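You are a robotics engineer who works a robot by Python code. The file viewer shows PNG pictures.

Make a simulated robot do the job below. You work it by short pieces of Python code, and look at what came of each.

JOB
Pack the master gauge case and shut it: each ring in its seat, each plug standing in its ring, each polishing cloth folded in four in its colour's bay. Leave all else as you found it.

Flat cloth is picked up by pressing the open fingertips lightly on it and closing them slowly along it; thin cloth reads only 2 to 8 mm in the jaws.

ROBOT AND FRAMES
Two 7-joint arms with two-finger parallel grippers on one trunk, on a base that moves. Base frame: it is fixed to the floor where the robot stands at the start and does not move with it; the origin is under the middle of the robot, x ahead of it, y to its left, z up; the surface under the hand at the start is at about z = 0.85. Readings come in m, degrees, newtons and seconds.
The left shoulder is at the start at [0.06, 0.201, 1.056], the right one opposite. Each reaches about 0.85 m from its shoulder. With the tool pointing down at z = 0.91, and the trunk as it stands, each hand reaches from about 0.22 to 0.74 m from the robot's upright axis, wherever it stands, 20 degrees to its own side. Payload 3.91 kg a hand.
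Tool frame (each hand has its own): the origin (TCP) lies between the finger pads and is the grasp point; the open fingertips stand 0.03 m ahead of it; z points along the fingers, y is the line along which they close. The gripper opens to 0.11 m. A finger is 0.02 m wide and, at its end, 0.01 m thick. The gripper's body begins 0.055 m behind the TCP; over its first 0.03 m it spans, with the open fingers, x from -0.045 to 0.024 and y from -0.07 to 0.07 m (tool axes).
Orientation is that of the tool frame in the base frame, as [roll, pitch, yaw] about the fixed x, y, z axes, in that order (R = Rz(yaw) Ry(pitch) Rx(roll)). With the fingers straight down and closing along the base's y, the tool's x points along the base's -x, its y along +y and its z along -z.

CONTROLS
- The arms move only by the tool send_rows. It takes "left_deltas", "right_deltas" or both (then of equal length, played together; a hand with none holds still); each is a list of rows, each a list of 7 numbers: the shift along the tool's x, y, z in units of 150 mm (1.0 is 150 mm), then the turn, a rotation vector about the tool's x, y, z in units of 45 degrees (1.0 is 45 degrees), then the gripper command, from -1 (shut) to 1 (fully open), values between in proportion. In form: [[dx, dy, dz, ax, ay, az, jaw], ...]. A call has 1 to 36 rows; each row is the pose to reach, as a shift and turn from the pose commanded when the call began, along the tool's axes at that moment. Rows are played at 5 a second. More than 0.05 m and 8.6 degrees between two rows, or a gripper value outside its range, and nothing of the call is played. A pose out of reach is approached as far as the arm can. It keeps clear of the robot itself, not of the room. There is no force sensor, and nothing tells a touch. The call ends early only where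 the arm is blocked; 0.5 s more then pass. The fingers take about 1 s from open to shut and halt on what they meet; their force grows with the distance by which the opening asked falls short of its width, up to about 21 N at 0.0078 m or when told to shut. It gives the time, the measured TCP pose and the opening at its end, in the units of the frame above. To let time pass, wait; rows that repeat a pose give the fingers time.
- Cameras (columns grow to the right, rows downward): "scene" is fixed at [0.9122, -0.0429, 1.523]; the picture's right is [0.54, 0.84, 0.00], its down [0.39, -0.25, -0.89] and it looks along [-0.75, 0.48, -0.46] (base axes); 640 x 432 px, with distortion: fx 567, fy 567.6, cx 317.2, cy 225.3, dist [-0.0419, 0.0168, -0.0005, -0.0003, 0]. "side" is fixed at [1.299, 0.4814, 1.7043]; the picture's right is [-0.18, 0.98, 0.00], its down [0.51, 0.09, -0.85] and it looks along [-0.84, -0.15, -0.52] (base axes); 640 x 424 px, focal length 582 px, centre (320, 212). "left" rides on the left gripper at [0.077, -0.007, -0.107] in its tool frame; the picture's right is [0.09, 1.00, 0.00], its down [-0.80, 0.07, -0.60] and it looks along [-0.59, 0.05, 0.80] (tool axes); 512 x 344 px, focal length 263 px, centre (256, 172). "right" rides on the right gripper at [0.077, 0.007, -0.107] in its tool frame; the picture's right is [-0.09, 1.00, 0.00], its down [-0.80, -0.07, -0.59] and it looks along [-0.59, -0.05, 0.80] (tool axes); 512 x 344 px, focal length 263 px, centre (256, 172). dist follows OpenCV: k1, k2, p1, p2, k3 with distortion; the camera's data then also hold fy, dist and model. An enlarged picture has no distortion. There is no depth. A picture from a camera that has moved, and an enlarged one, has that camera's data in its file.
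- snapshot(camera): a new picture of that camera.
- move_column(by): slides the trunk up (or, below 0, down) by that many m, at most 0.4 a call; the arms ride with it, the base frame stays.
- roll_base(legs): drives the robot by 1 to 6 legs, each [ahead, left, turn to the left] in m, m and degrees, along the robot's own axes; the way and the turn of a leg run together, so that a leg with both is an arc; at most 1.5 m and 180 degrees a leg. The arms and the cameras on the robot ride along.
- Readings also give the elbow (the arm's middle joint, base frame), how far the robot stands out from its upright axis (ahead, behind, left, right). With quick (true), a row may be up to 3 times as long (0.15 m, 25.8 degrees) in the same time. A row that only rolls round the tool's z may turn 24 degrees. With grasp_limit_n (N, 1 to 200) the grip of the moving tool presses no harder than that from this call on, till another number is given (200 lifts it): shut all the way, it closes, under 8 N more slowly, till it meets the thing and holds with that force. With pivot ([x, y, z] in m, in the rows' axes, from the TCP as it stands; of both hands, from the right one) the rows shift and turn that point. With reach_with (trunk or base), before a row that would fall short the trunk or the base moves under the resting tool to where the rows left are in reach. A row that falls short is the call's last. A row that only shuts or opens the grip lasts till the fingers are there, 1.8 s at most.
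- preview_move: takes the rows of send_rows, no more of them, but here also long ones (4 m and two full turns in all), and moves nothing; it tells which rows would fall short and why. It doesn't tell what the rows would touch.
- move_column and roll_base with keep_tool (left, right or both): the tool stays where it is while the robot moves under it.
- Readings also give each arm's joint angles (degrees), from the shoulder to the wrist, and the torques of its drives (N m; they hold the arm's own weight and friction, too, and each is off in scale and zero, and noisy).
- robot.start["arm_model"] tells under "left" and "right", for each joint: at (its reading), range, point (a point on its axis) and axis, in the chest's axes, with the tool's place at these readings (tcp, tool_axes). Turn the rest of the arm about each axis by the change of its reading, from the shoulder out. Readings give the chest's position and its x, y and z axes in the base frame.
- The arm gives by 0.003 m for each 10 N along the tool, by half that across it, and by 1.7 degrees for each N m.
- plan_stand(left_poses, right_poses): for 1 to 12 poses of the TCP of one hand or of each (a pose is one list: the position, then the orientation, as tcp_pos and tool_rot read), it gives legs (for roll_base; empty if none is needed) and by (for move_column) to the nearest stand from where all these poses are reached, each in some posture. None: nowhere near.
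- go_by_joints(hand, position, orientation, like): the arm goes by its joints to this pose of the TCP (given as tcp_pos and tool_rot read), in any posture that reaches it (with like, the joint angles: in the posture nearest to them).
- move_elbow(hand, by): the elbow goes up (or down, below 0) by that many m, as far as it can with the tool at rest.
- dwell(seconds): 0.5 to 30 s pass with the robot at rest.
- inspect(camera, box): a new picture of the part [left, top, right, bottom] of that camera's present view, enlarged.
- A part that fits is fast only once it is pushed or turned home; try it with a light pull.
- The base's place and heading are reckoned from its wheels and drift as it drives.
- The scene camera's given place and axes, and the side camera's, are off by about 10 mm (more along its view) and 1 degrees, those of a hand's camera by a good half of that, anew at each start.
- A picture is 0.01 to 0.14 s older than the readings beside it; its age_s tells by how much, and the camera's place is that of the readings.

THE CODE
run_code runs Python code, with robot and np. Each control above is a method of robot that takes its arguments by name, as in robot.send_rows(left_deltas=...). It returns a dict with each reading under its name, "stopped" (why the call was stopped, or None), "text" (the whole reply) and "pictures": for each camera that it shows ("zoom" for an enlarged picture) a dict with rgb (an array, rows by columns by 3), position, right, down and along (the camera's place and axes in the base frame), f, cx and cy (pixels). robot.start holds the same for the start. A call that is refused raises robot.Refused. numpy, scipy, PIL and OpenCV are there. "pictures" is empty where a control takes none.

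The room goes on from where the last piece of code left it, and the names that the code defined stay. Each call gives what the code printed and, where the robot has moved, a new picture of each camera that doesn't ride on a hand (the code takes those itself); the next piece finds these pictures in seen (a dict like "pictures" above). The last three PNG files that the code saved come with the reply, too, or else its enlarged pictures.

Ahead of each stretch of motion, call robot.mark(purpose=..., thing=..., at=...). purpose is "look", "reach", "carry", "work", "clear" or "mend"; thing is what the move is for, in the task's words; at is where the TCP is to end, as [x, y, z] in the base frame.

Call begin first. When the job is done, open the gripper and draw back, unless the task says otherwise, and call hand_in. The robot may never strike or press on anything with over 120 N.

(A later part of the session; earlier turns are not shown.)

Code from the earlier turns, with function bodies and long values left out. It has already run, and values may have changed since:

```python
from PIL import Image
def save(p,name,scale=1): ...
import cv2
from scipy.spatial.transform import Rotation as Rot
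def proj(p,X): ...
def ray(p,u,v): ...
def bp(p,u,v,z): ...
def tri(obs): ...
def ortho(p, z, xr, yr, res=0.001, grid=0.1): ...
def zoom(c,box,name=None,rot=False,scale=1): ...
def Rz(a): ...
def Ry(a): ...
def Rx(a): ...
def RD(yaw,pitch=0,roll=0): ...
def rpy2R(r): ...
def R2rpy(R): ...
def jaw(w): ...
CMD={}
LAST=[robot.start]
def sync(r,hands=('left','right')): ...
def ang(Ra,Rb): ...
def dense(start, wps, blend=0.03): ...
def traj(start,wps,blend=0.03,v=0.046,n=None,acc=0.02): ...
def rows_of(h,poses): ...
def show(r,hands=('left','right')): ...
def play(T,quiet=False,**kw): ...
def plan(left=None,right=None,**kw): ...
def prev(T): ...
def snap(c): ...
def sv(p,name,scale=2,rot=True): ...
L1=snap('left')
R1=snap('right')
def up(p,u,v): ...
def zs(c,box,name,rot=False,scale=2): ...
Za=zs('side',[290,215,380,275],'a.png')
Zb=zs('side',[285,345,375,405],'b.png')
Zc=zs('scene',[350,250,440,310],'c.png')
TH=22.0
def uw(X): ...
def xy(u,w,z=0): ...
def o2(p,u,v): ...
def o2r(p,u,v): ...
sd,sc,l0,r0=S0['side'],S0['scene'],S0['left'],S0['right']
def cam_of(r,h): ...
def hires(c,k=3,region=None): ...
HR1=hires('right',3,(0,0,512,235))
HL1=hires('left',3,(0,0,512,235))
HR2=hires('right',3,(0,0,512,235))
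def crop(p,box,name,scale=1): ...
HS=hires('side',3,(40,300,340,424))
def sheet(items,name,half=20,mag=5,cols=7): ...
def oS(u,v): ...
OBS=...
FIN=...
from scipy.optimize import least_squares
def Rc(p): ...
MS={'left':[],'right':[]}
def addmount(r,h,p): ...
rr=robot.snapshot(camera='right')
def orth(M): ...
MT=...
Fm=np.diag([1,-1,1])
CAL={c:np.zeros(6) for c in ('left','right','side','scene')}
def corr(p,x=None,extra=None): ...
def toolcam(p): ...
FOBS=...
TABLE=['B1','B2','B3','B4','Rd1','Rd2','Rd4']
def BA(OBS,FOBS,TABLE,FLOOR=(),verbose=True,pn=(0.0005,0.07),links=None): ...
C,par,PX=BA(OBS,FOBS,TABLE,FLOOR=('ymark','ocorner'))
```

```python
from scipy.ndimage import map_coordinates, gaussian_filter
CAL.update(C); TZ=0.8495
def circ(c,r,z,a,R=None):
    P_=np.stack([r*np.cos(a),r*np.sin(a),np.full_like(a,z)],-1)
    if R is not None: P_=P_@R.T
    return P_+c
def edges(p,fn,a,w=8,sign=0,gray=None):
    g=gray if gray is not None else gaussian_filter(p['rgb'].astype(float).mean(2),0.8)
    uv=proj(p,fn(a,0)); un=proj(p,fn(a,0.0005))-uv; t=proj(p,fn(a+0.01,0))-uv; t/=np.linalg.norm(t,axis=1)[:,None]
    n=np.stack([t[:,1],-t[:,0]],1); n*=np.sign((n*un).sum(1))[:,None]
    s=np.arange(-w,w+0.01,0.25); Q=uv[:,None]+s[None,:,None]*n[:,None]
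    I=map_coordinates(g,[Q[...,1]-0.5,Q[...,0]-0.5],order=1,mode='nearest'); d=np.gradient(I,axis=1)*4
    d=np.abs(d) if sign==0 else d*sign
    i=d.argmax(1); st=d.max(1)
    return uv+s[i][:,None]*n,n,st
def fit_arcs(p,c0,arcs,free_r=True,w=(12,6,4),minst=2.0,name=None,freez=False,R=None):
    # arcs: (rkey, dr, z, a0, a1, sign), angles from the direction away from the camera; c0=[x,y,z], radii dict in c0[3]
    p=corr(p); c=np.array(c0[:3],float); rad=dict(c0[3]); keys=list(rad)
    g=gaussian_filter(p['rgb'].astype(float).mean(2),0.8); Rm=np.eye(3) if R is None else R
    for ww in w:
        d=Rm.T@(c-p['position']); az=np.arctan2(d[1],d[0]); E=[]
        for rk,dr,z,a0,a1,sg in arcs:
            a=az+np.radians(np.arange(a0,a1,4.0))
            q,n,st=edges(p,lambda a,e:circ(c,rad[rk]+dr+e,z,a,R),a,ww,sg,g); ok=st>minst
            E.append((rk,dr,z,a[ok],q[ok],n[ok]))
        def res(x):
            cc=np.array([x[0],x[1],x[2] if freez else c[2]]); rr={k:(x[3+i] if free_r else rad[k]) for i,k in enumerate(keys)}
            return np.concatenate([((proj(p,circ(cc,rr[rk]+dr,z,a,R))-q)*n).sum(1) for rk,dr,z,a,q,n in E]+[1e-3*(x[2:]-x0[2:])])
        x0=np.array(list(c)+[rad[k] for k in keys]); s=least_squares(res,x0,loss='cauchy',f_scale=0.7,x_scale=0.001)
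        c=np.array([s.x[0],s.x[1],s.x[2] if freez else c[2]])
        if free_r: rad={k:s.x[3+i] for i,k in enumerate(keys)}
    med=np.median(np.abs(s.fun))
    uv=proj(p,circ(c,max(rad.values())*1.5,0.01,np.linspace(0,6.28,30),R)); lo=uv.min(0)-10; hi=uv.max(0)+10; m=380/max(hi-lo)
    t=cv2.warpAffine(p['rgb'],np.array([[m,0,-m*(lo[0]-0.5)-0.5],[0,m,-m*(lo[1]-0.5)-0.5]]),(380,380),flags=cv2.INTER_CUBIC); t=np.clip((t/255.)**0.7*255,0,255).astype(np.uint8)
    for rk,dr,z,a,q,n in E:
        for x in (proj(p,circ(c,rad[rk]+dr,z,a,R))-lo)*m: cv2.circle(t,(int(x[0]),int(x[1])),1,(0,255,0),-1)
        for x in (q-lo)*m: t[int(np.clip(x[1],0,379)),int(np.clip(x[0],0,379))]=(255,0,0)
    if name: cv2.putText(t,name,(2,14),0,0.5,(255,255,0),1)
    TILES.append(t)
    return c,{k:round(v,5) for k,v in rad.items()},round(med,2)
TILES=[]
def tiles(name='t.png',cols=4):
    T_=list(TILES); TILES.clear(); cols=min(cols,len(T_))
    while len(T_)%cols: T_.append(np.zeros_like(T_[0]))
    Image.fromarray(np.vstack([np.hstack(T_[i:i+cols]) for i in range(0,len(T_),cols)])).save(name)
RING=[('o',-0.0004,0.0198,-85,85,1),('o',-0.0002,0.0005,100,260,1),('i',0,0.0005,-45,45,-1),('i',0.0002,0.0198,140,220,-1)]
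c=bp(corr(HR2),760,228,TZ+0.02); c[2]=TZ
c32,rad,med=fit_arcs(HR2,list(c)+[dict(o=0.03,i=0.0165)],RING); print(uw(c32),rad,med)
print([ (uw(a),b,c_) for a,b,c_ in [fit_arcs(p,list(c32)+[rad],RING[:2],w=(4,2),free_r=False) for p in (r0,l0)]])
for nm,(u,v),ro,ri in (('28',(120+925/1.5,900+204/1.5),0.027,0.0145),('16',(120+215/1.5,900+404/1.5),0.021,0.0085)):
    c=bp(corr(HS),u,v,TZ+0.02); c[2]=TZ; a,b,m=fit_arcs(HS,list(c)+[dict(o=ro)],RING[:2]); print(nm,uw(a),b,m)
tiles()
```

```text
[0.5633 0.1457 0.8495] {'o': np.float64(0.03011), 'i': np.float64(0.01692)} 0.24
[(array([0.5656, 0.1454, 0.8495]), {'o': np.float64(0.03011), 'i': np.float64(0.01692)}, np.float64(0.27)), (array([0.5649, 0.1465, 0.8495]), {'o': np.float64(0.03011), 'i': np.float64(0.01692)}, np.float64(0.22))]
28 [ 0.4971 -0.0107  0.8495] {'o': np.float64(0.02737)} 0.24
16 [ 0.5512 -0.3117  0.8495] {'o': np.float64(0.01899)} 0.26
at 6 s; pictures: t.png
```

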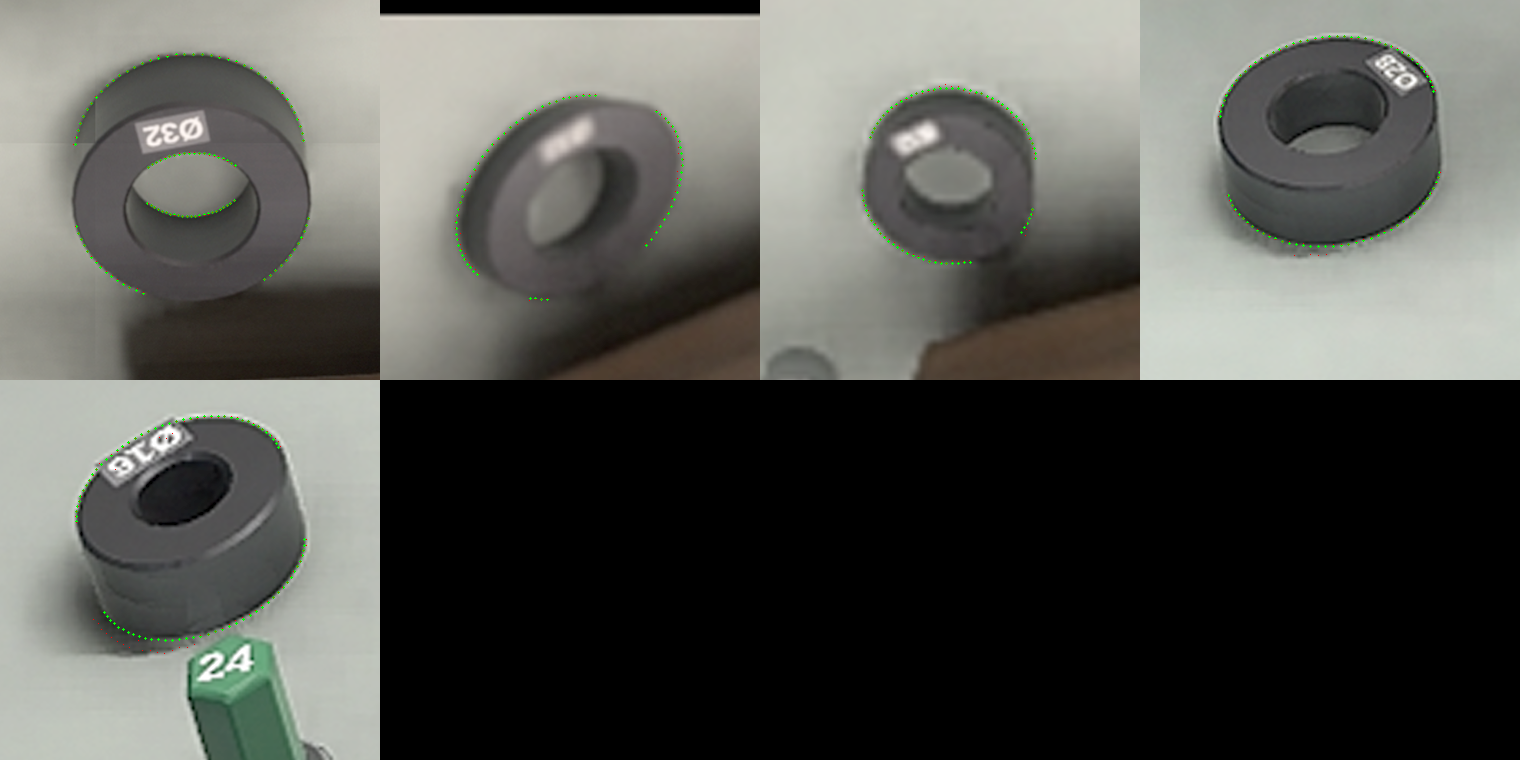

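```python
def tip2tcp(tip,R): return np.asarray(tip)-R[:,2]*0.03
def grip(h,w,n=2,**kw):
    p,R,_=CMD[h]; return play({h:[(p,R,w)]*n},**kw)
Rg=RD(TH,24)
tip=xy(0.564+0.003,0.1457,TZ+0.013); g=tip2tcp(tip,Rg)
robot.mark(purpose='reach',thing='ring 32',at=list(g))
play(plan(right=[(g-Rg[:,2]*0.04,Rg,0.082),(g,Rg,0.078,0.4)]))
r=grip('right',0.0,1)
HG=hires('right',3,(170,70,340,184)); crop(HG,(400,150,1150,650),'a.png',1.6)
```

```text
t=8.2 stopped=None
 right pos [0.459, 0.3432, 0.8895] rot [179.8, 24.1, -158.1] gap 0.0785 err_mm [-0.8  0.3 -0.4] 0.2deg q [-61.6, 84.6, -13.6, 43.4, -14.1, 50.4, 43.6]
t=9.6 stopped=None
 right pos [0.4591, 0.3436, 0.8894] rot [-179.9, 23.8, -158.1] gap 0.0589 err_mm [-0.7  0.7 -0.5] 0.3deg q [-61.5, 84.8, -13.5, 43.0, -14.0, 50.9, 43.5]
at 10 s; pictures: scene, side, a.png
```

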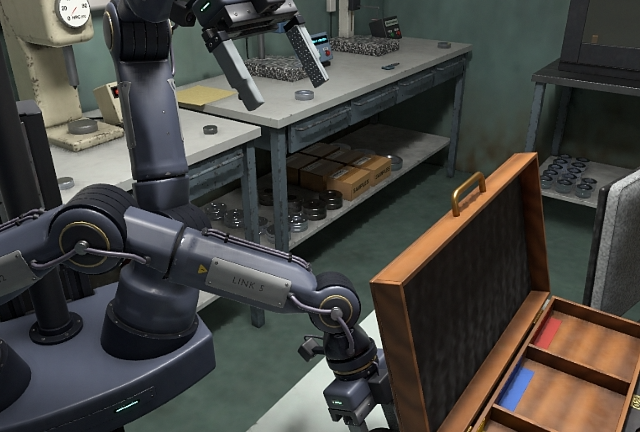

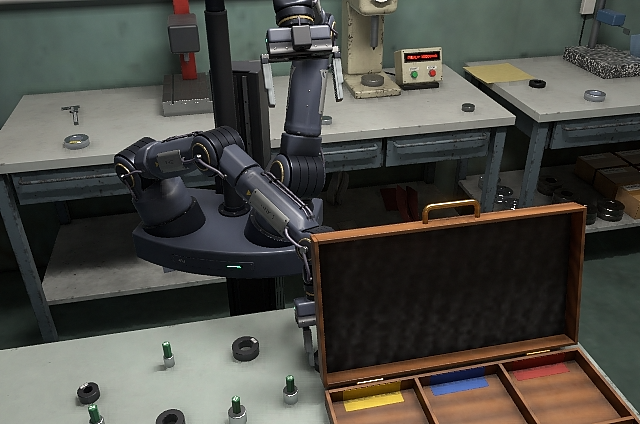

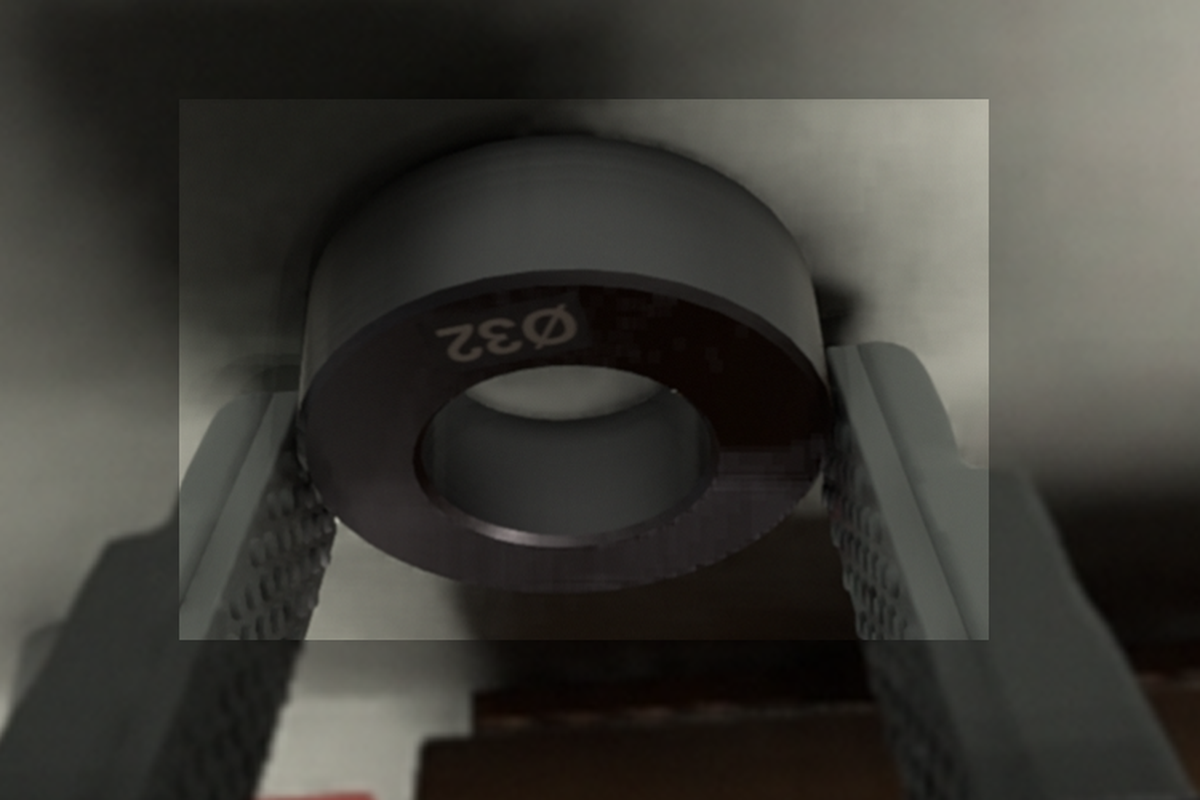

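```python
c,rad,med=fit_arcs(HG,list(c32)+[dict(o=0.030,i=0.0169)],[('o',-0.0008,0.020,-35,35,1),('o',-0.0002,0.0005,110,150,1),('o',-0.0002,0.0005,210,250,1),('i',0,0.0005,-25,25,-1),('i',0.0008,0.020,155,205,-1)],w=(20,8,4),minst=1,free_r=True)
print(uw(c),rad,med); tiles()
t,R=cam_of(LAST[0],'right'); print('in tool',R.T@(c-t), 'planned',Rg.T@(xy(0.564,0.1457,TZ)-g))
INH=R.T@(c-t)
carry=np.array([0.34,-0.17,1.14])
T=plan(right=[(g+[0,0,0.02]-xy(0.004,0),Rg,0,0.4),(g+[0,0,0.02]-Rg[:,2]*0.11,Rg,0),(xy(0.40,-0.06,1.05),RD(TH-6,24),0),(carry,RD(0,24),0)],blend=0.04)
robot.mark(purpose='carry',thing='ring 32',at=list(carry))
r=play(T); print(r['stands out'],r['right_elbow'],r['left_elbow'])
HG2=hires('right',3,(170,70,340,184)); crop(HG2,(400,150,1150,650),'a.png',1.6)
```

```text
[0.561  0.1451 0.8495] {'o': np.float64(0.03021), 'i': np.float64(0.01688)} 0.47
in tool [ 0.01004651 -0.00140785  0.03917996] planned [8.02821273e-03 1.42032875e-17 4.06558810e-02]
t=14.0 stopped=None
 right pos [0.339, -0.1703, 1.139] rot [-180.0, 24.2, -179.7] gap 0.0589 err_mm [-1.  -0.3 -1. ] 0.4deg q [-71.7, -14.6, -32.2, 118.2, -40.4, 71.6, 47.7]
[0.367, 0.287, 0.348, 0.468] [0.0344, -0.3906, 1.3385] [-0.0563, 0.2279, 1.3732]
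at 14 s; pictures: scene, side, t.png, a.png
```

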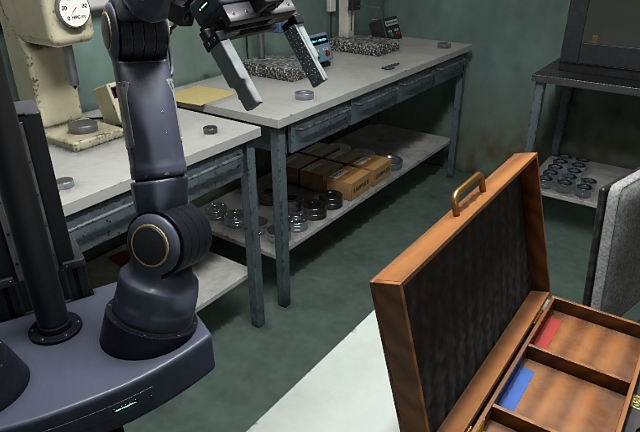

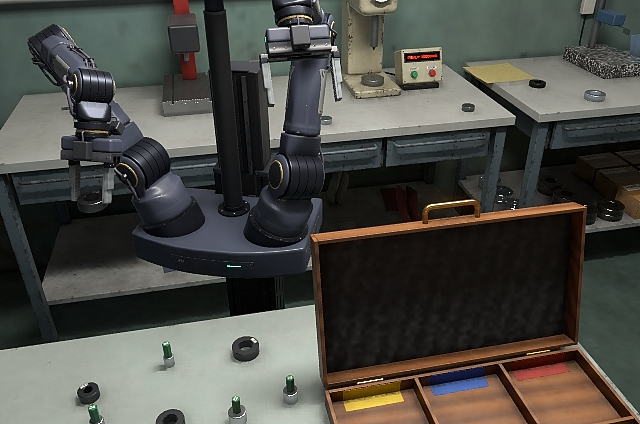

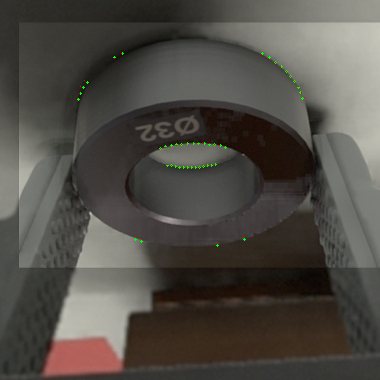

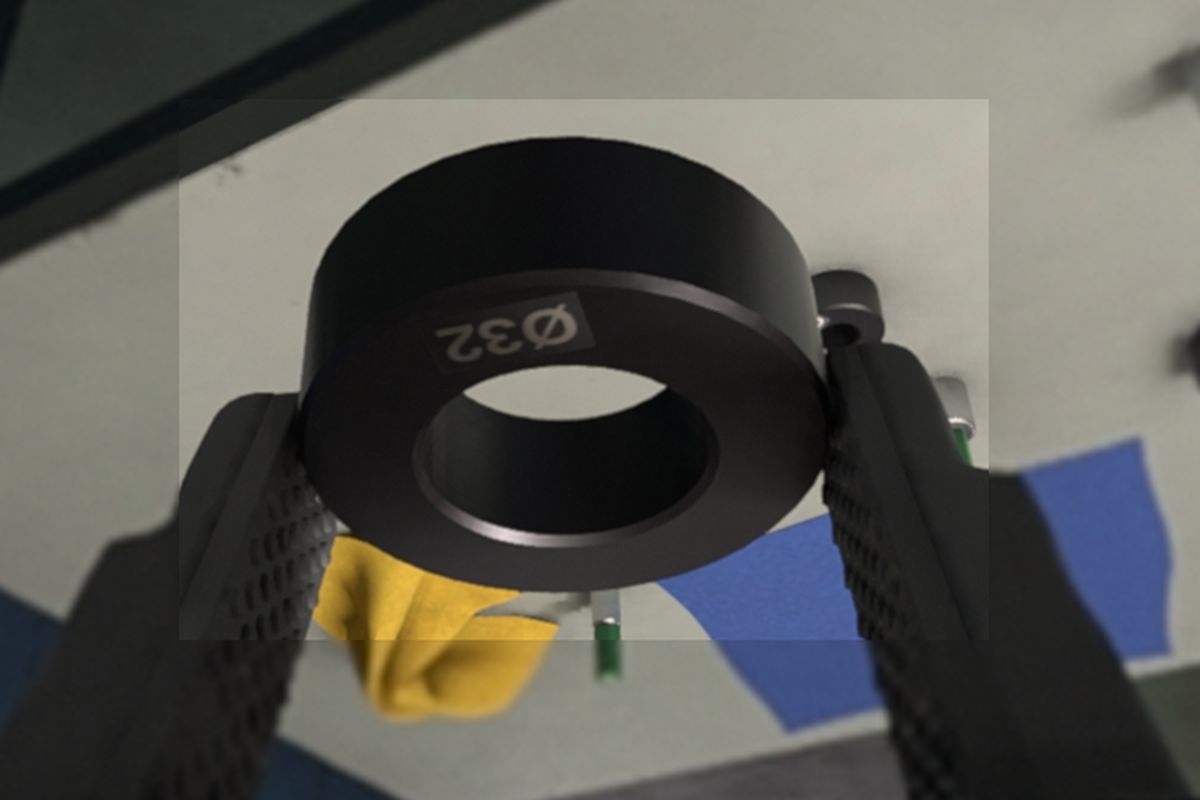

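```python
T=plan(right=[([0.27,-0.26,1.20],RD(-55,24),0)])
robot.mark(purpose='look',thing='the aisle to the right',at=[0.27,-0.26,1.20])
r=play(T); print(r['stands out'],r['right_elbow'])
R3=snap('right'); R3['cam']='right'; sv(R3,'r.png')
def ortho_uw(p,z,ur,wr,res=0.001,grid=0.1,flip=False,th=None):
    q=corr(p); M=Rz(TH if th is None else th).T
    q={**q,'position':M@q['position'],'right':M@q['right'],'down':M@q['down'],'along':M@q['along']}
    return ortho(q,z,ur,wr,res,grid)
Image.fromarray(ortho_uw(R3,0,(-1.5,2.5),(-3,0.5),0.004,0.25)).save('a.png')
```

```text
t=16.9 stopped=None
 right pos [0.269, -0.2596, 1.2001] rot [179.8, 23.8, 125.1] gap 0.0589 err_mm [-1.   0.4  0.1] 0.3deg q [-60.3, -20.2, -15.8, 111.2, -44.0, 104.9, 93.2]
[0.367, 0.287, 0.348, 0.486] [0.0019, -0.4026, 1.32]
at 17 s; pictures: scene, side, r.png, a.png
```

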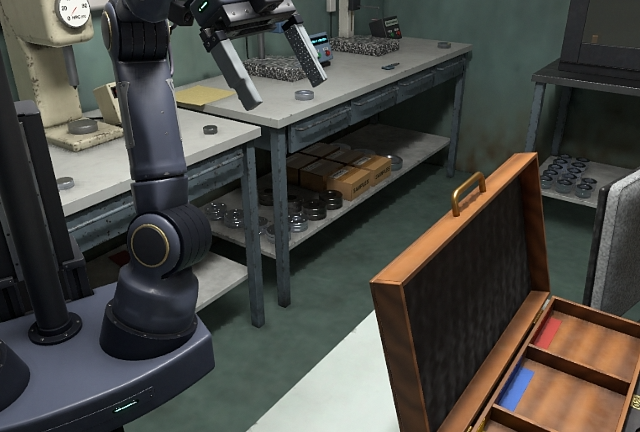

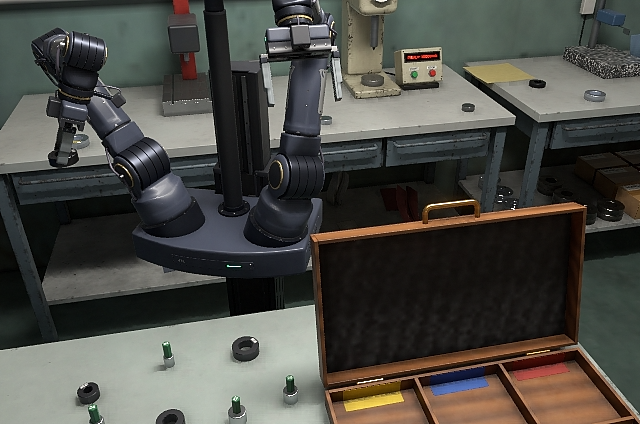

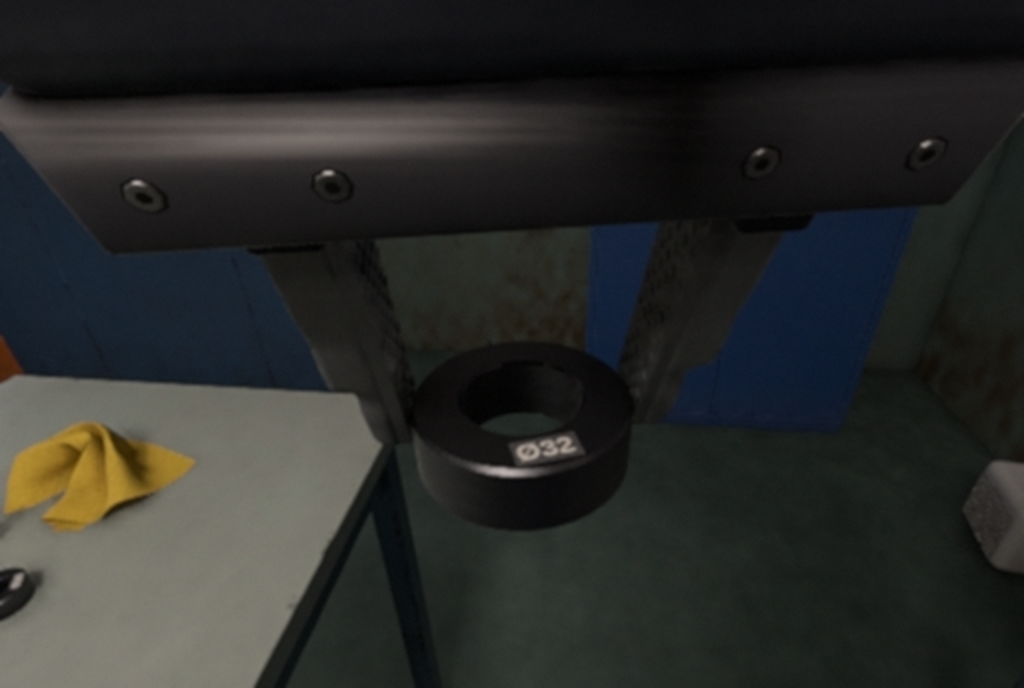

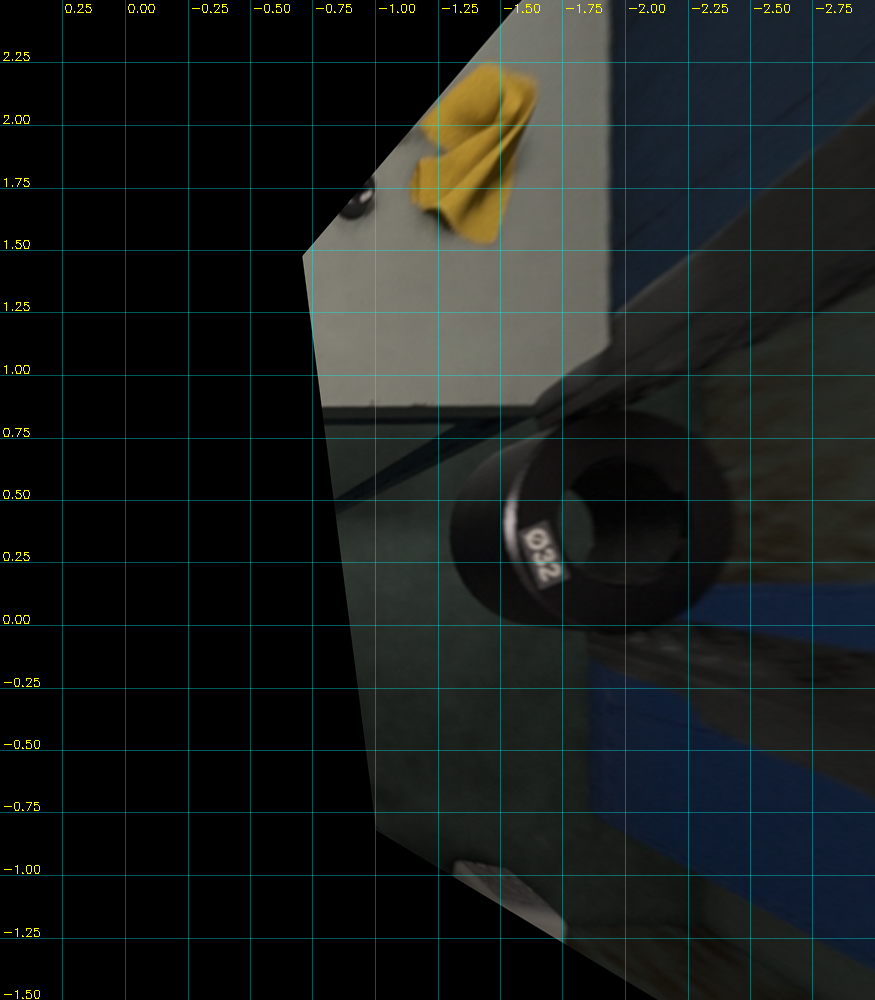

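```python
z=zs('right',[0,30,120,140],'a.png',True)
print(uw(corr(R3)['position']),[uw(bp(corr(R3),*up(R3,975,515),zz)) for zz in (0,0.3,0.5,0.85,1.05)])
sdc=corr(sd)
print([uw(bp(sdc,u/2,v/2,zz)) for u,v in ((0,335),(1030,237),(48,190)) for zz in (0.75,0.85)])
print(uw(bp(corr(sc),515/2,655/2,0)),uw(bp(corr(sc),570/2,612/2,0)))
print([uw(bp(corr(R3),*up(R3,u,v),0.85)) for u,v in ((15,375),(385,447),(255,688))])
```

```text
[ 0.1348 -0.2329  1.2615] [array([-0.9966, -1.5074,  0.    ]), array([-0.7275, -1.2043,  0.3   ]), array([-0.5482, -1.0022,  0.5   ]), array([-0.2343, -0.6486,  0.85  ]), array([-0.0549, -0.4466,  1.05  ])]
[array([-0.747 , -0.8055,  0.75  ]), array([-0.5261, -0.7258,  0.85  ]), array([-0.7607,  1.2717,  0.75  ]), array([-0.5384,  1.1364,  0.85  ]), array([-1.564 , -0.8912,  0.75  ]), array([-1.2585, -0.8026,  0.85  ])]
[-0.5428  1.0774 -0.    ] [-0.5441  1.2711  0.    ]
[array([ 1.0128, -0.7882,  0.85  ]), array([ 0.3743, -0.6854,  0.85  ]), array([ 0.375 , -0.4131,  0.85  ])]
at 17 s; pictures: a.png
```

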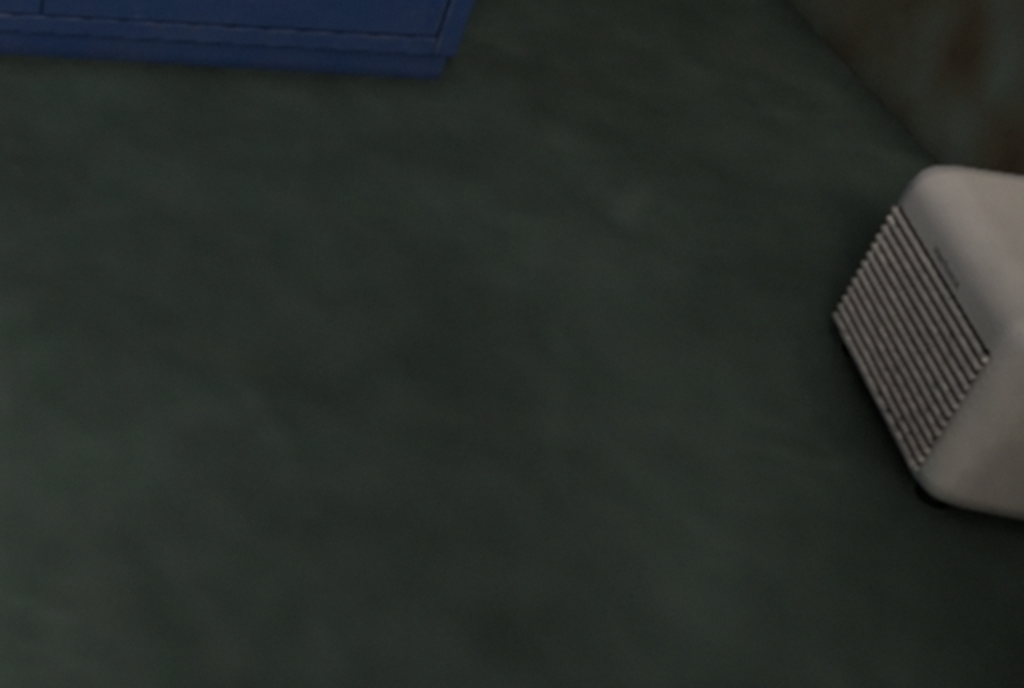

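```python
def basepose(r=None):
    x,y,h=(r or LAST[0])['robot x, y, heading']; q=uw([x,y,0]); return np.array([q[0],q[1],h-TH])
def legs_to(targets,start=None):
    cur=basepose() if start is None else np.array(start,float); L=[]
    for t in targets:
        t=np.array(t,float); d=(Rz(cur[2]).T@np.array([t[0]-cur[0],t[1]-cur[1],0]))[:2]; th=np.radians((t[2]-cur[2]+180)%360-180)
        if abs(th)>1e-6:
            V=np.array([[np.sin(th),-(1-np.cos(th))],[1-np.cos(th),np.sin(th)]])/th; d=np.linalg.solve(V,d)
        L.append([float(d[0]),float(d[1]),float(np.degrees(th))]); cur=t
    return L
def drive(targets,**kw):
    L=legs_to(targets); print(np.round(L,3).tolist()); r=robot.roll_base(legs=L,**kw); sync(r); print(r['stopped'],basepose(r),r['stands out'],r['clock']); return r
a=np.radians(30)
tg=[(-0.045,-0.35,0),(-0.045,-0.785,0),(0.375-0.42*np.cos(a),-0.785-0.42*np.sin(a),30)]
robot.mark(purpose='carry',thing='ring 32, round the bench to the front of the case',at=list(xy(0.95,0.55,1.0)))
r=drive(tg); print(r['text'])
R4=snap('right');L4=snap('left'); R4['cam']='right';L4['cam']='left'; sv(R4,'r.png');sv(L4,'l.png')
```

```text
[[0.023, -0.352, 22.2], [0.0, -0.435, 0.0], [0.0, -0.22, 30.0]]
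None [ 2.2100e-02 -1.0056e+00  3.1900e+01] [0.366, 0.287, 0.347, 0.485] 23.3
clock: 23.3
left_tcp_pos: [0.3644, -0.5024, 1.3713]
left_tool_rot: [179.8, 35.1, -104.5]
left_finger_gap: 0.11
left_joint angles: [36.7, -25.1, 40.4, 77.8, -16.4, 88.8, 17.1]
left_joint torques: [-0.01, -0.37, 0.93, -4.71, -0.25, -0.52, -0.02]
left_elbow: [0.1834, -0.8368, 1.3743]
right_tcp_pos: [0.7667, -0.8627, 1.1984]
right_tool_rot: [179.6, 23.8, 178.3]
right_finger_gap: 0.0589
right_joint angles: [-60.2, -20.0, -15.7, 111.2, -44.0, 104.9, 93.7]
right_joint torques: [-1.08, 3.77, 3.03, -6.03, -0.69, -0.18, -0.01]
right_elbow: [0.7232, -1.1634, 1.3195]
trunk travel left (down, up): [-0.5, 0.09]
robot x, y, heading: [0.3972, -0.9241, 53.9]
stands out: [0.366, 0.287, 0.347, 0.485]
chest position: [0.3986, -0.9247, 1.0556]
chest axes: [[0.5943, 0.8043, -0.0004], [-0.8043, 0.5943, 0.0006], [0.0007, 0.0, 1.0]]
at 23 s; pictures: scene, side, r.png, l.png
```

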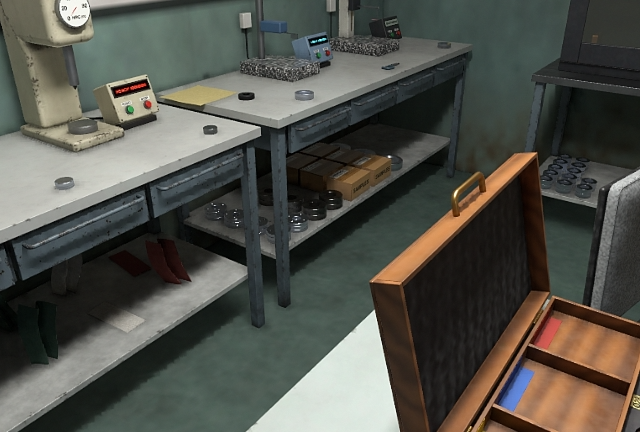

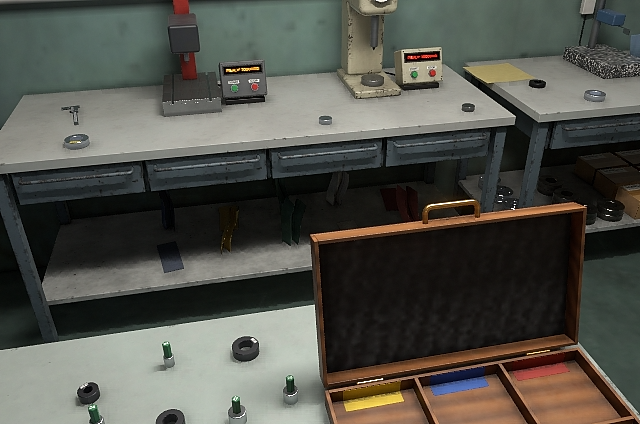

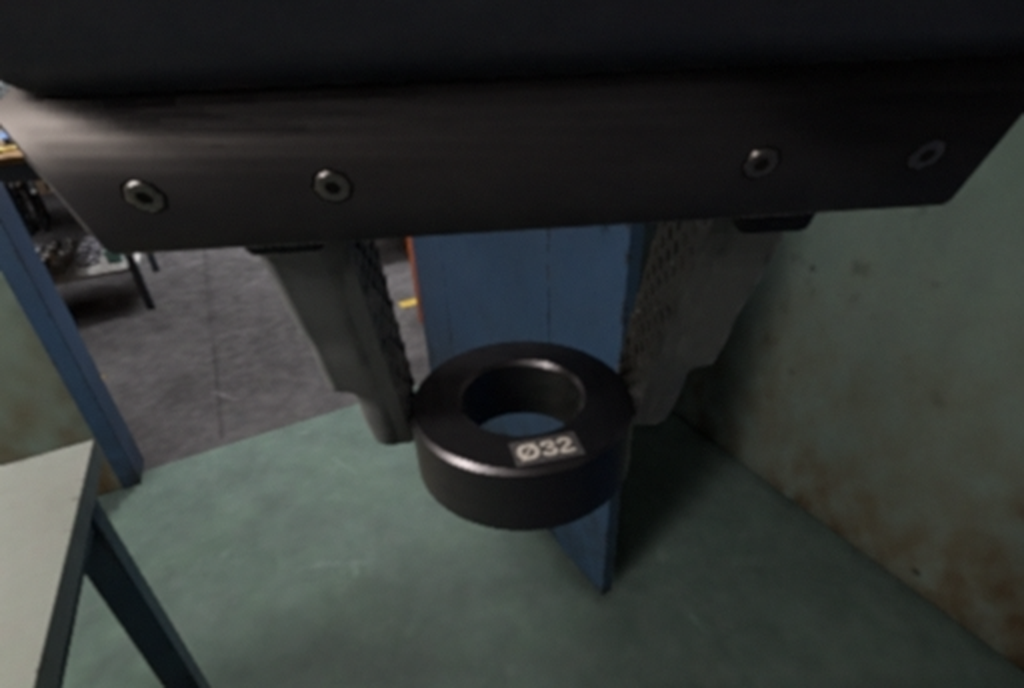

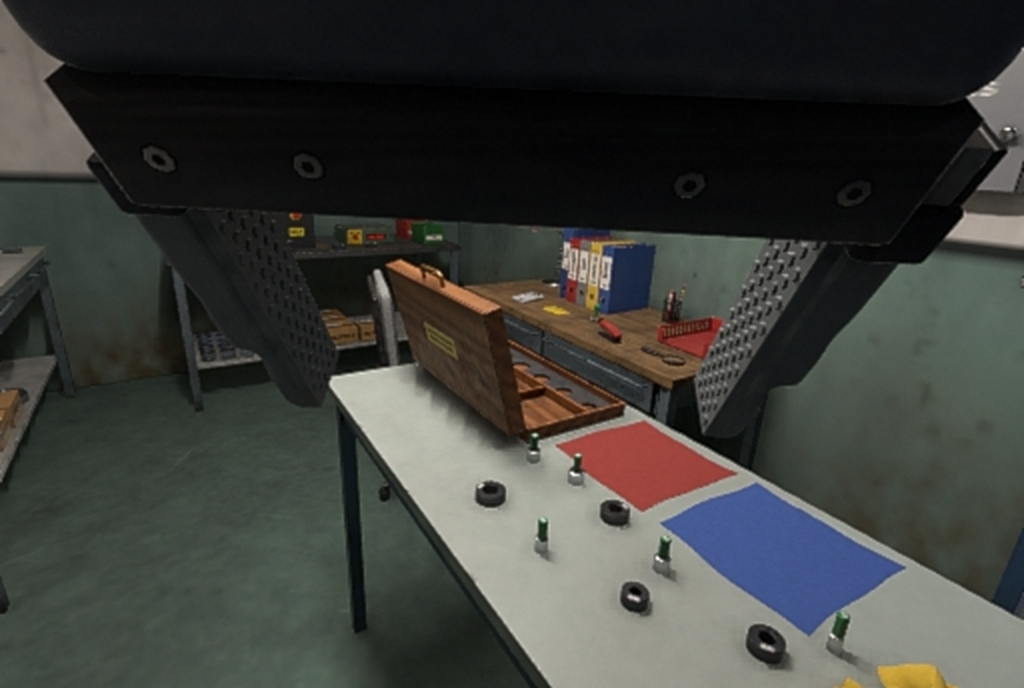

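```python
q=corr(R4)
for nm,(u,v),z in (('door end',(603,594),0.005),('door end2',(612,588),0.005),('door mid',(552,532),0.005),('frame',(138,484),0),('bench corner',(94,440),0.85),('bench edge',(36,686),0.85),('wall',(1020,680),0),('wall2',(690,425),0)): print(nm,uw(bp(q,*up(q,u,v),z)))
q=corr(L4)
for nm,(u,v),z in (('B1',(811,632),0.85),('B2',(905,567),0.85),('B3',(755,485),0.85),('B4',(663,524),0.85),('Rd4',(557,447),0.85),('Rd3',(641,422),0.85),('bench',(329,378),0.85),('leg',(360,630),0)): print(nm,uw(bp(q,*up(q,u,v),z)))
X,e=tri([(corr(HL1),882,355),(q,)+up(q,668,382)]); print('desk',uw(X),e)
X,e=tri([(corr(HL1),928,415),(q,)+up(q,672,360)]); print('lens',uw(X),e)
z=zs('left',[150,110,290,210],'a.png',True)
```

```text
door end [ 0.97   -1.6088  0.005 ]
door end2 [ 0.9721 -1.6398  0.005 ]
door mid [ 1.2076 -1.6015  0.005 ]
frame [ 2.1109 -0.4849 -0.    ]
bench corner [ 1.0071 -0.799   0.85  ]
bench edge [ 0.6678 -0.8018  0.85  ]
wall [ 0.348  -2.2721  0.    ]
wall2 [ 1.3695 -2.3102  0.    ]
B1 [ 0.7203 -0.4808  0.85  ]
B2 [ 0.9751 -0.4879  0.85  ]
B3 [ 0.9717 -0.231   0.85  ]
B4 [ 0.7193 -0.2263  0.85  ]
Rd4 [0.7172 0.0699 0.85  ]
Rd3 [0.9704 0.0713 0.85  ]
bench [0.39   0.6662 0.85  ]
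leg [0.4196 0.614  0.    ]
desk [1.4126 0.3732 0.7503] [array([-1.5,  6.4]), array([ 0.9, -1.3])]
lens [1.5708 0.4939 0.7688] [array([-0.5,  2.5]), array([ 0.3, -0.6])]
at 23 s; pictures: a.png
```

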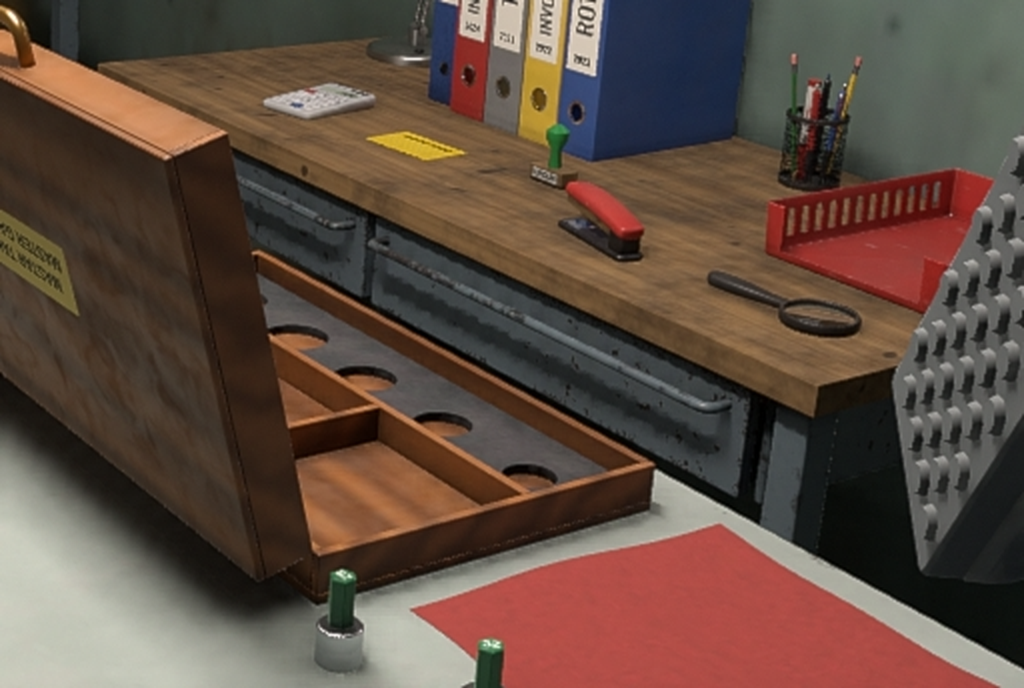

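```python
sdc,scc=corr(sd),corr(sc)
for nm,a,b in (('led',(468,534),(253,812)),('corner top',(612,505),(427,683)),('corner bot',(612,545),(429,735))):
    X,e=tri([o2(sdc,*a),o2(scc,*b)]); print(nm,X.round(3),e)
AM=robot.start['arm_model']
def fk(h,q):
    m=AM[h]; R=np.eye(3); t=np.zeros(3); pts=[]
    for a,p,qi,q0 in zip(m['axis'],m['point'],q,m['at']):
        a=np.array(a)/np.linalg.norm(a); p=np.array(p); pts.append(R@p+t)
        Ri=Rot.from_rotvec(a*np.radians(qi-q0)).as_matrix(); t=t+R@(p-Ri@p); R=R@Ri
    return R@np.array(m['tcp'])+t, R@orth(np.array(m['tool_axes']).T), pts
p,R,pts=fk('right',LAST[0]['right_joint angles']); ca=np.array(LAST[0]['chest axes']).T
print(ca@p+LAST[0]['chest position'],LAST[0]['right_tcp_pos'],R2rpy(ca@R))
m=AM['right']; P_=np.array(m['point']); print([np.linalg.norm(P_[i]-P_[j]).round(3) for i,j in ((1,3),(3,5))], np.linalg.norm(P_[5]-m['tcp']))
```

```text
led [0.168 0.058 0.839] [array([ 0.4, -1.3]), array([0.2, 2.1])]
corner top [0.12  0.233 0.867] [array([-0. ,  0.1]), array([-0. , -0.1])]
corner bot [0.114 0.231 0.801] [array([ 0.1, -0.4]), array([0.1, 0.6])]
[ 0.76738673 -0.86434209  1.19895325] [0.7667, -0.8627, 1.1984] [179.64605217  23.84983672 178.17015471]
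[np.float64(0.338), np.float64(0.312)] 0.20500031707292554
at 23 s; pictures: none, as the robot has not moved
```

```python
def sim_path(start,targets):
    out=[];cur=np.array(start,float)
    for L in legs_to(targets,start):
        for i in range(60):
            h=np.radians(cur[2]+L[2]/120); cur=cur+np.array([np.cos(h)*L[0]-np.sin(h)*L[1],np.sin(h)*L[0]+np.cos(h)*L[1],L[2]])/60; out.append(cur.copy())
    return np.array(out)
def rect(x0,x1,y0,y1,n=25):
    a=np.linspace(x0,x1,n);b=np.linspace(y0,y1,n)
    return np.vstack([np.c_[a,0*a+y0],np.c_[a,0*a+y1],np.c_[0*b+x0,b],np.c_[0*b+x1,b]])
def dbox(P_,b): return np.hypot(np.maximum(0,np.maximum(b[0]-P_[:,0],P_[:,0]-b[1])),np.maximum(0,np.maximum(b[2]-P_[:,1],P_[:,1]-b[3])))
def clear(path):
    parts=dict(base=rect(-0.29,0.29,-0.28,0.28),chest=rect(-0.22,0.17,-0.25,0.25),elbow=rect(-0.08,0.1,-0.49,0.35))
    obs=dict(door=((0.97,2.2,-1.64,-1.60),'base chest elbow'),handle=((1.0,1.15,-1.6,-1.54),'chest elbow'),leg1=((0.39,0.45,-0.78,-0.72),'base'),leg2=((0.93,0.99,-0.78,-0.72),'base'),top=((0.375,1.01,-0.80,0.66),'chest'),desk=((1.41,2.1,0.36,2),'base chest'),wall=((2.08,3,-0.5,3),'base elbow'))
    for k,(b,ps) in obs.items():
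        print(k,{pn:round(min(dbox(parts[pn]@Rz(s[2])[:2,:2].T+s[:2],b).min() for s in path),3) for pn in ps.split()})
tg=[(0.375,-1.19,90),(1.10,-1.17,90),(1.42,-0.72,180)]
pa=sim_path(basepose(),tg); clear(pa); print(pa[::15].round(2))
```

```text
door {'base': np.float64(0.107), 'chest': np.float64(0.182), 'elbow': np.float64(0.27)}
handle {'chest': np.float64(0.122), 'elbow': np.float64(0.21)}
leg1 {'base': np.float64(0.11)}
leg2 {'base': np.float64(0.1)}
top {'chest': np.float64(0.2)}
desk {'base': np.float64(0.8), 'chest': np.float64(0.83)}
wall {'base': np.float64(0.325), 'elbow': np.float64(0.359)}
[[ 3.000e-02 -1.010e+00  3.287e+01]
 [ 9.000e-02 -1.090e+00  4.739e+01]
 [ 1.800e-01 -1.150e+00  6.192e+01]
 [ 2.800e-01 -1.180e+00  7.644e+01]
 [ 3.900e-01 -1.190e+00  9.000e+01]
 [ 5.700e-01 -1.180e+00  9.000e+01]
 [ 7.500e-01 -1.180e+00  9.000e+01]
 [ 9.300e-01 -1.170e+00  9.000e+01]
 [ 1.110e+00 -1.170e+00  9.150e+01]
 [ 1.250e+00 -1.110e+00  1.140e+02]
 [ 1.360e+00 -1.000e+00  1.365e+02]
 [ 1.420e+00 -8.600e-01  1.590e+02]]
at 23 s; pictures: none, as the robot has not moved
```

```python
r=drive(tg)
R5=snap('right');L5=snap('left'); R5['cam']='right';L5['cam']='left'; sv(R5,'r.png');sv(L5,'l.png')
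```

```text
[[0.011, -0.416, 58.1], [0.02, -0.725, 0.0], [0.102, -0.605, 90.0]]
None [   1.419    -0.7259 -182.3   ] [0.366, 0.287, 0.348, 0.484] 33.6
at 34 s; pictures: scene, side, r.png, l.png
```

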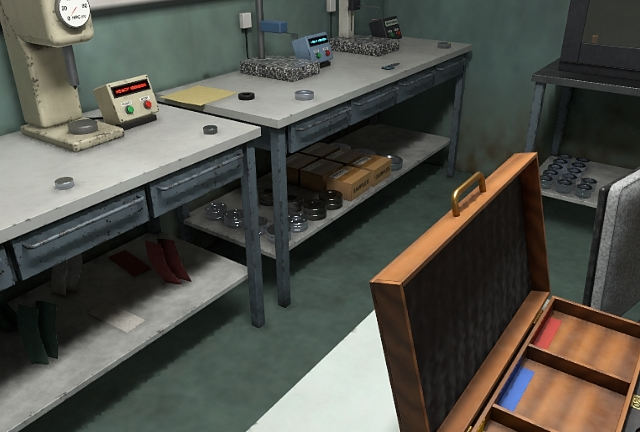

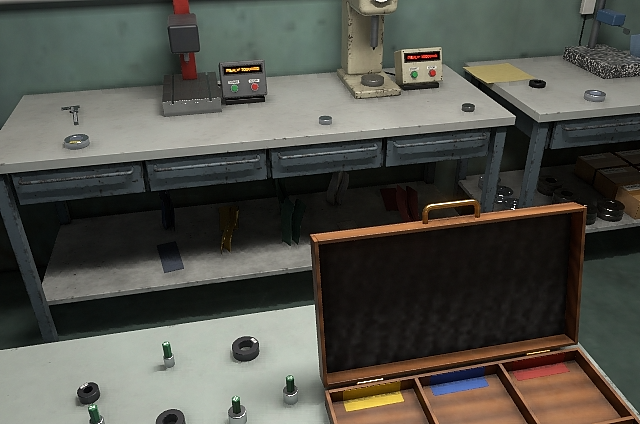

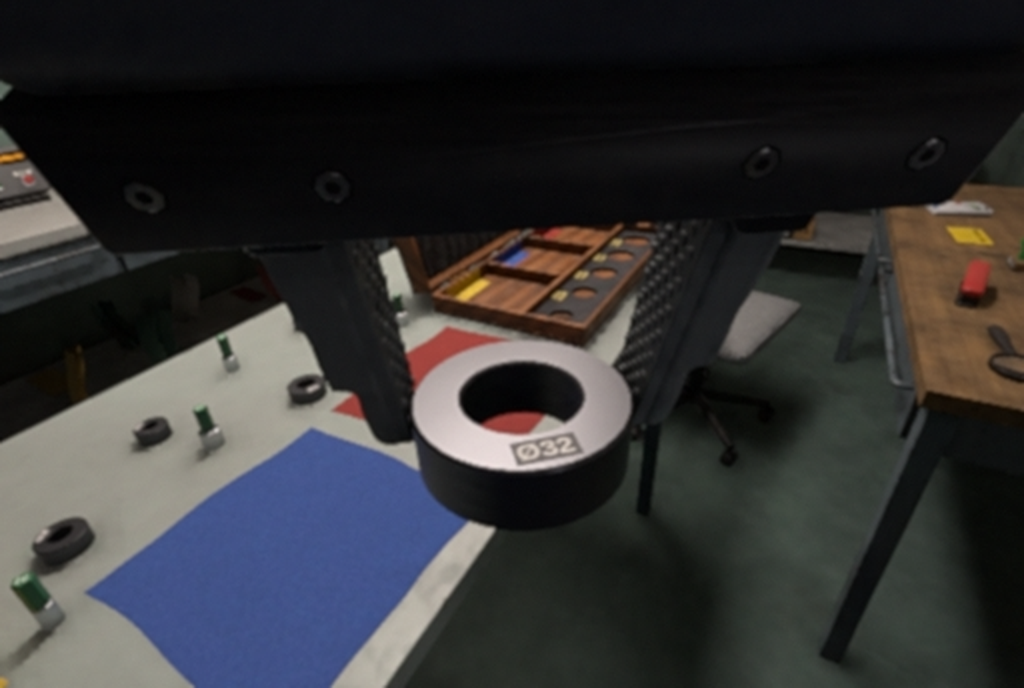

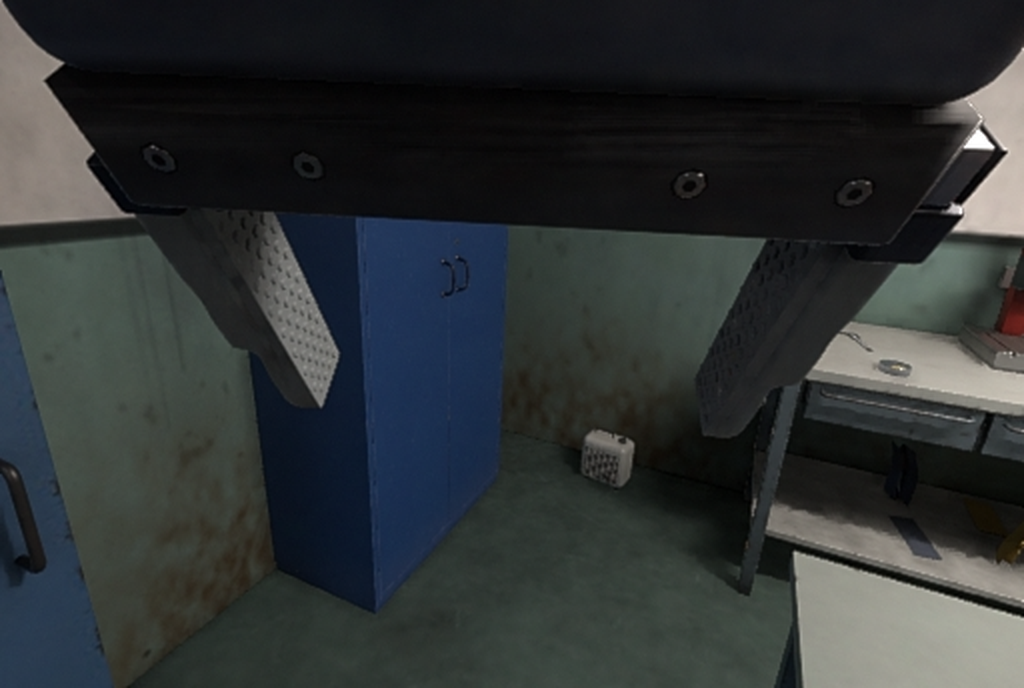

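```python
q=corr(R5)
for nm,(u,v),z in (('B1',(87,593),0.85),('B4',(313,428),0.85),('Rd1',(331,409),0.85),('Rd4',(447,327),0.85),('edge',(497,528),0.85),('edge2',(385,686),0.85),('case',(586,342),0.85),('caseb',(435,309),0.85),('desk',(925,392),0.755),('deskleg',(830,660),0),('benchleg',(643,514),0),('chair',(728,462),0)): print(nm,uw(bp(q,*up(q,u,v),z)),uw(PX[nm]) if nm in PX else '')
q=corr(L5); print(uw(bp(q,*up(q,794,550),0.85)),uw(bp(q,*up(q,1023,612),0.85)))
z=zs('right',[180,160,300,240],'a.png',True)
```

```text
B1 [ 0.7202 -0.4777  0.85  ] [ 0.7137 -0.4713  0.8491]
B4 [ 0.728  -0.2166  0.85  ] [ 0.7134 -0.2085  0.8491]
Rd1 [ 0.7194 -0.1766  0.85  ] [ 0.7088 -0.1735  0.8495]
Rd4 [0.7301 0.0823 0.85  ] [0.7136 0.0878 0.8488]
edge [ 1.0164 -0.2527  0.85  ] 
edge2 [ 1.0135 -0.418   0.85  ] 
case [0.9627 0.1284 0.85  ] 
caseb [0.67   0.1323 0.85  ] 
desk [1.4517 0.3509 0.755 ] 
deskleg [1.4898 0.3754 0.    ] 
benchleg [0.9865 0.613  0.    ] 
chair [1.1805 0.9594 0.    ] 
[ 0.3736 -0.7884  0.85  ] [ 0.3672 -0.4967  0.85  ]
at 34 s; pictures: a.png
```

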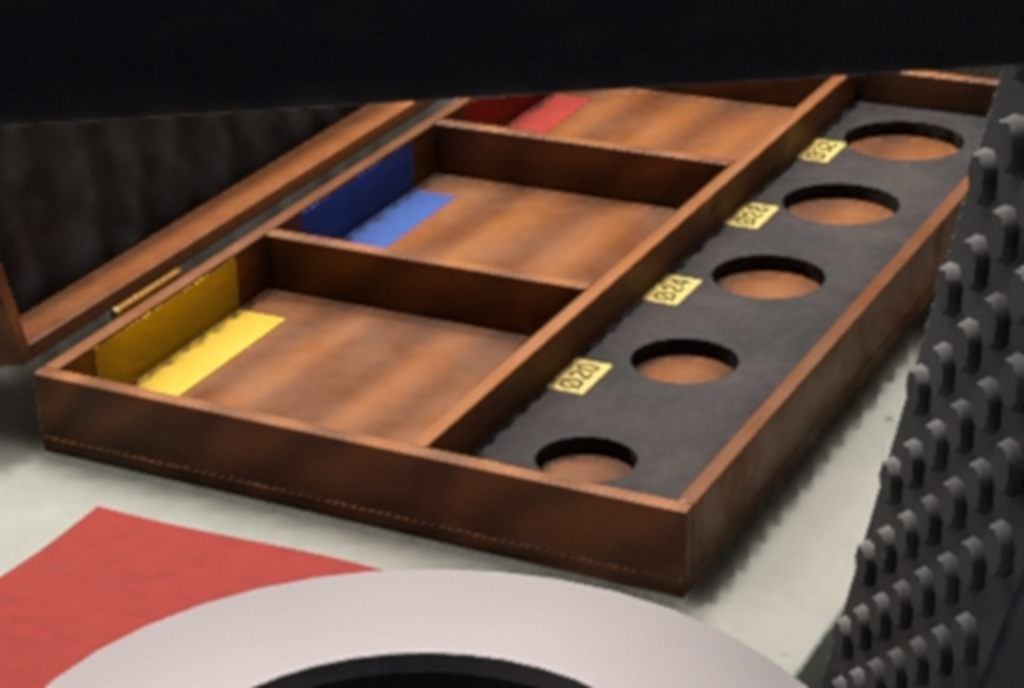

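```python
r=drive([(1.248,-0.07,179.5)]); print(r['text'])
R6=hires('right',3,(0,0,512,235));L6=snap('left');L6['cam']='left'; sv(R6,'r.png',1);sv(L6,'l.png')
```

```text
[[0.187, -0.652, 1.8]]
None [ 1.2508e+00 -4.6100e-02 -1.8150e+02] [0.366, 0.287, 0.347, 0.485] 37.7
clock: 37.7
left_tcp_pos: [0.975, 0.0499, 1.371]
left_tool_rot: [179.8, 35.1, 42.5]
left_finger_gap: 0.11
left_joint angles: [36.7, -25.1, 40.4, 77.8, -16.4, 88.8, 17.1]
left_joint torques: [0.03, -0.4, 1.15, -4.82, -0.23, -0.54, 0.01]
left_elbow: [1.3061, 0.2283, 1.3724]
right_tcp_pos: [0.8326, 0.5702, 1.1996]
right_tool_rot: [179.9, 23.7, -34.8]
right_finger_gap: 0.0589
right_joint angles: [-60.2, -20.0, -15.7, 111.2, -44.0, 104.9, 93.7]
right_joint torques: [-1.04, 3.65, 3.0, -6.02, -0.69, -0.19, -0.05]
right_elbow: [1.0329, 0.8028, 1.3199]
trunk travel left (down, up): [-0.5, 0.09]
robot x, y, heading: [1.177, 0.4258, -159.5]
stands out: [0.366, 0.287, 0.347, 0.485]
chest position: [1.1746, 0.4224, 1.0558]
chest axes: [[-0.9358, -0.3525, -0.0005], [0.3525, -0.9358, 0.0005], [-0.0006, 0.0004, 1.0]]
at 38 s; pictures: scene, side, r.png, l.png
```

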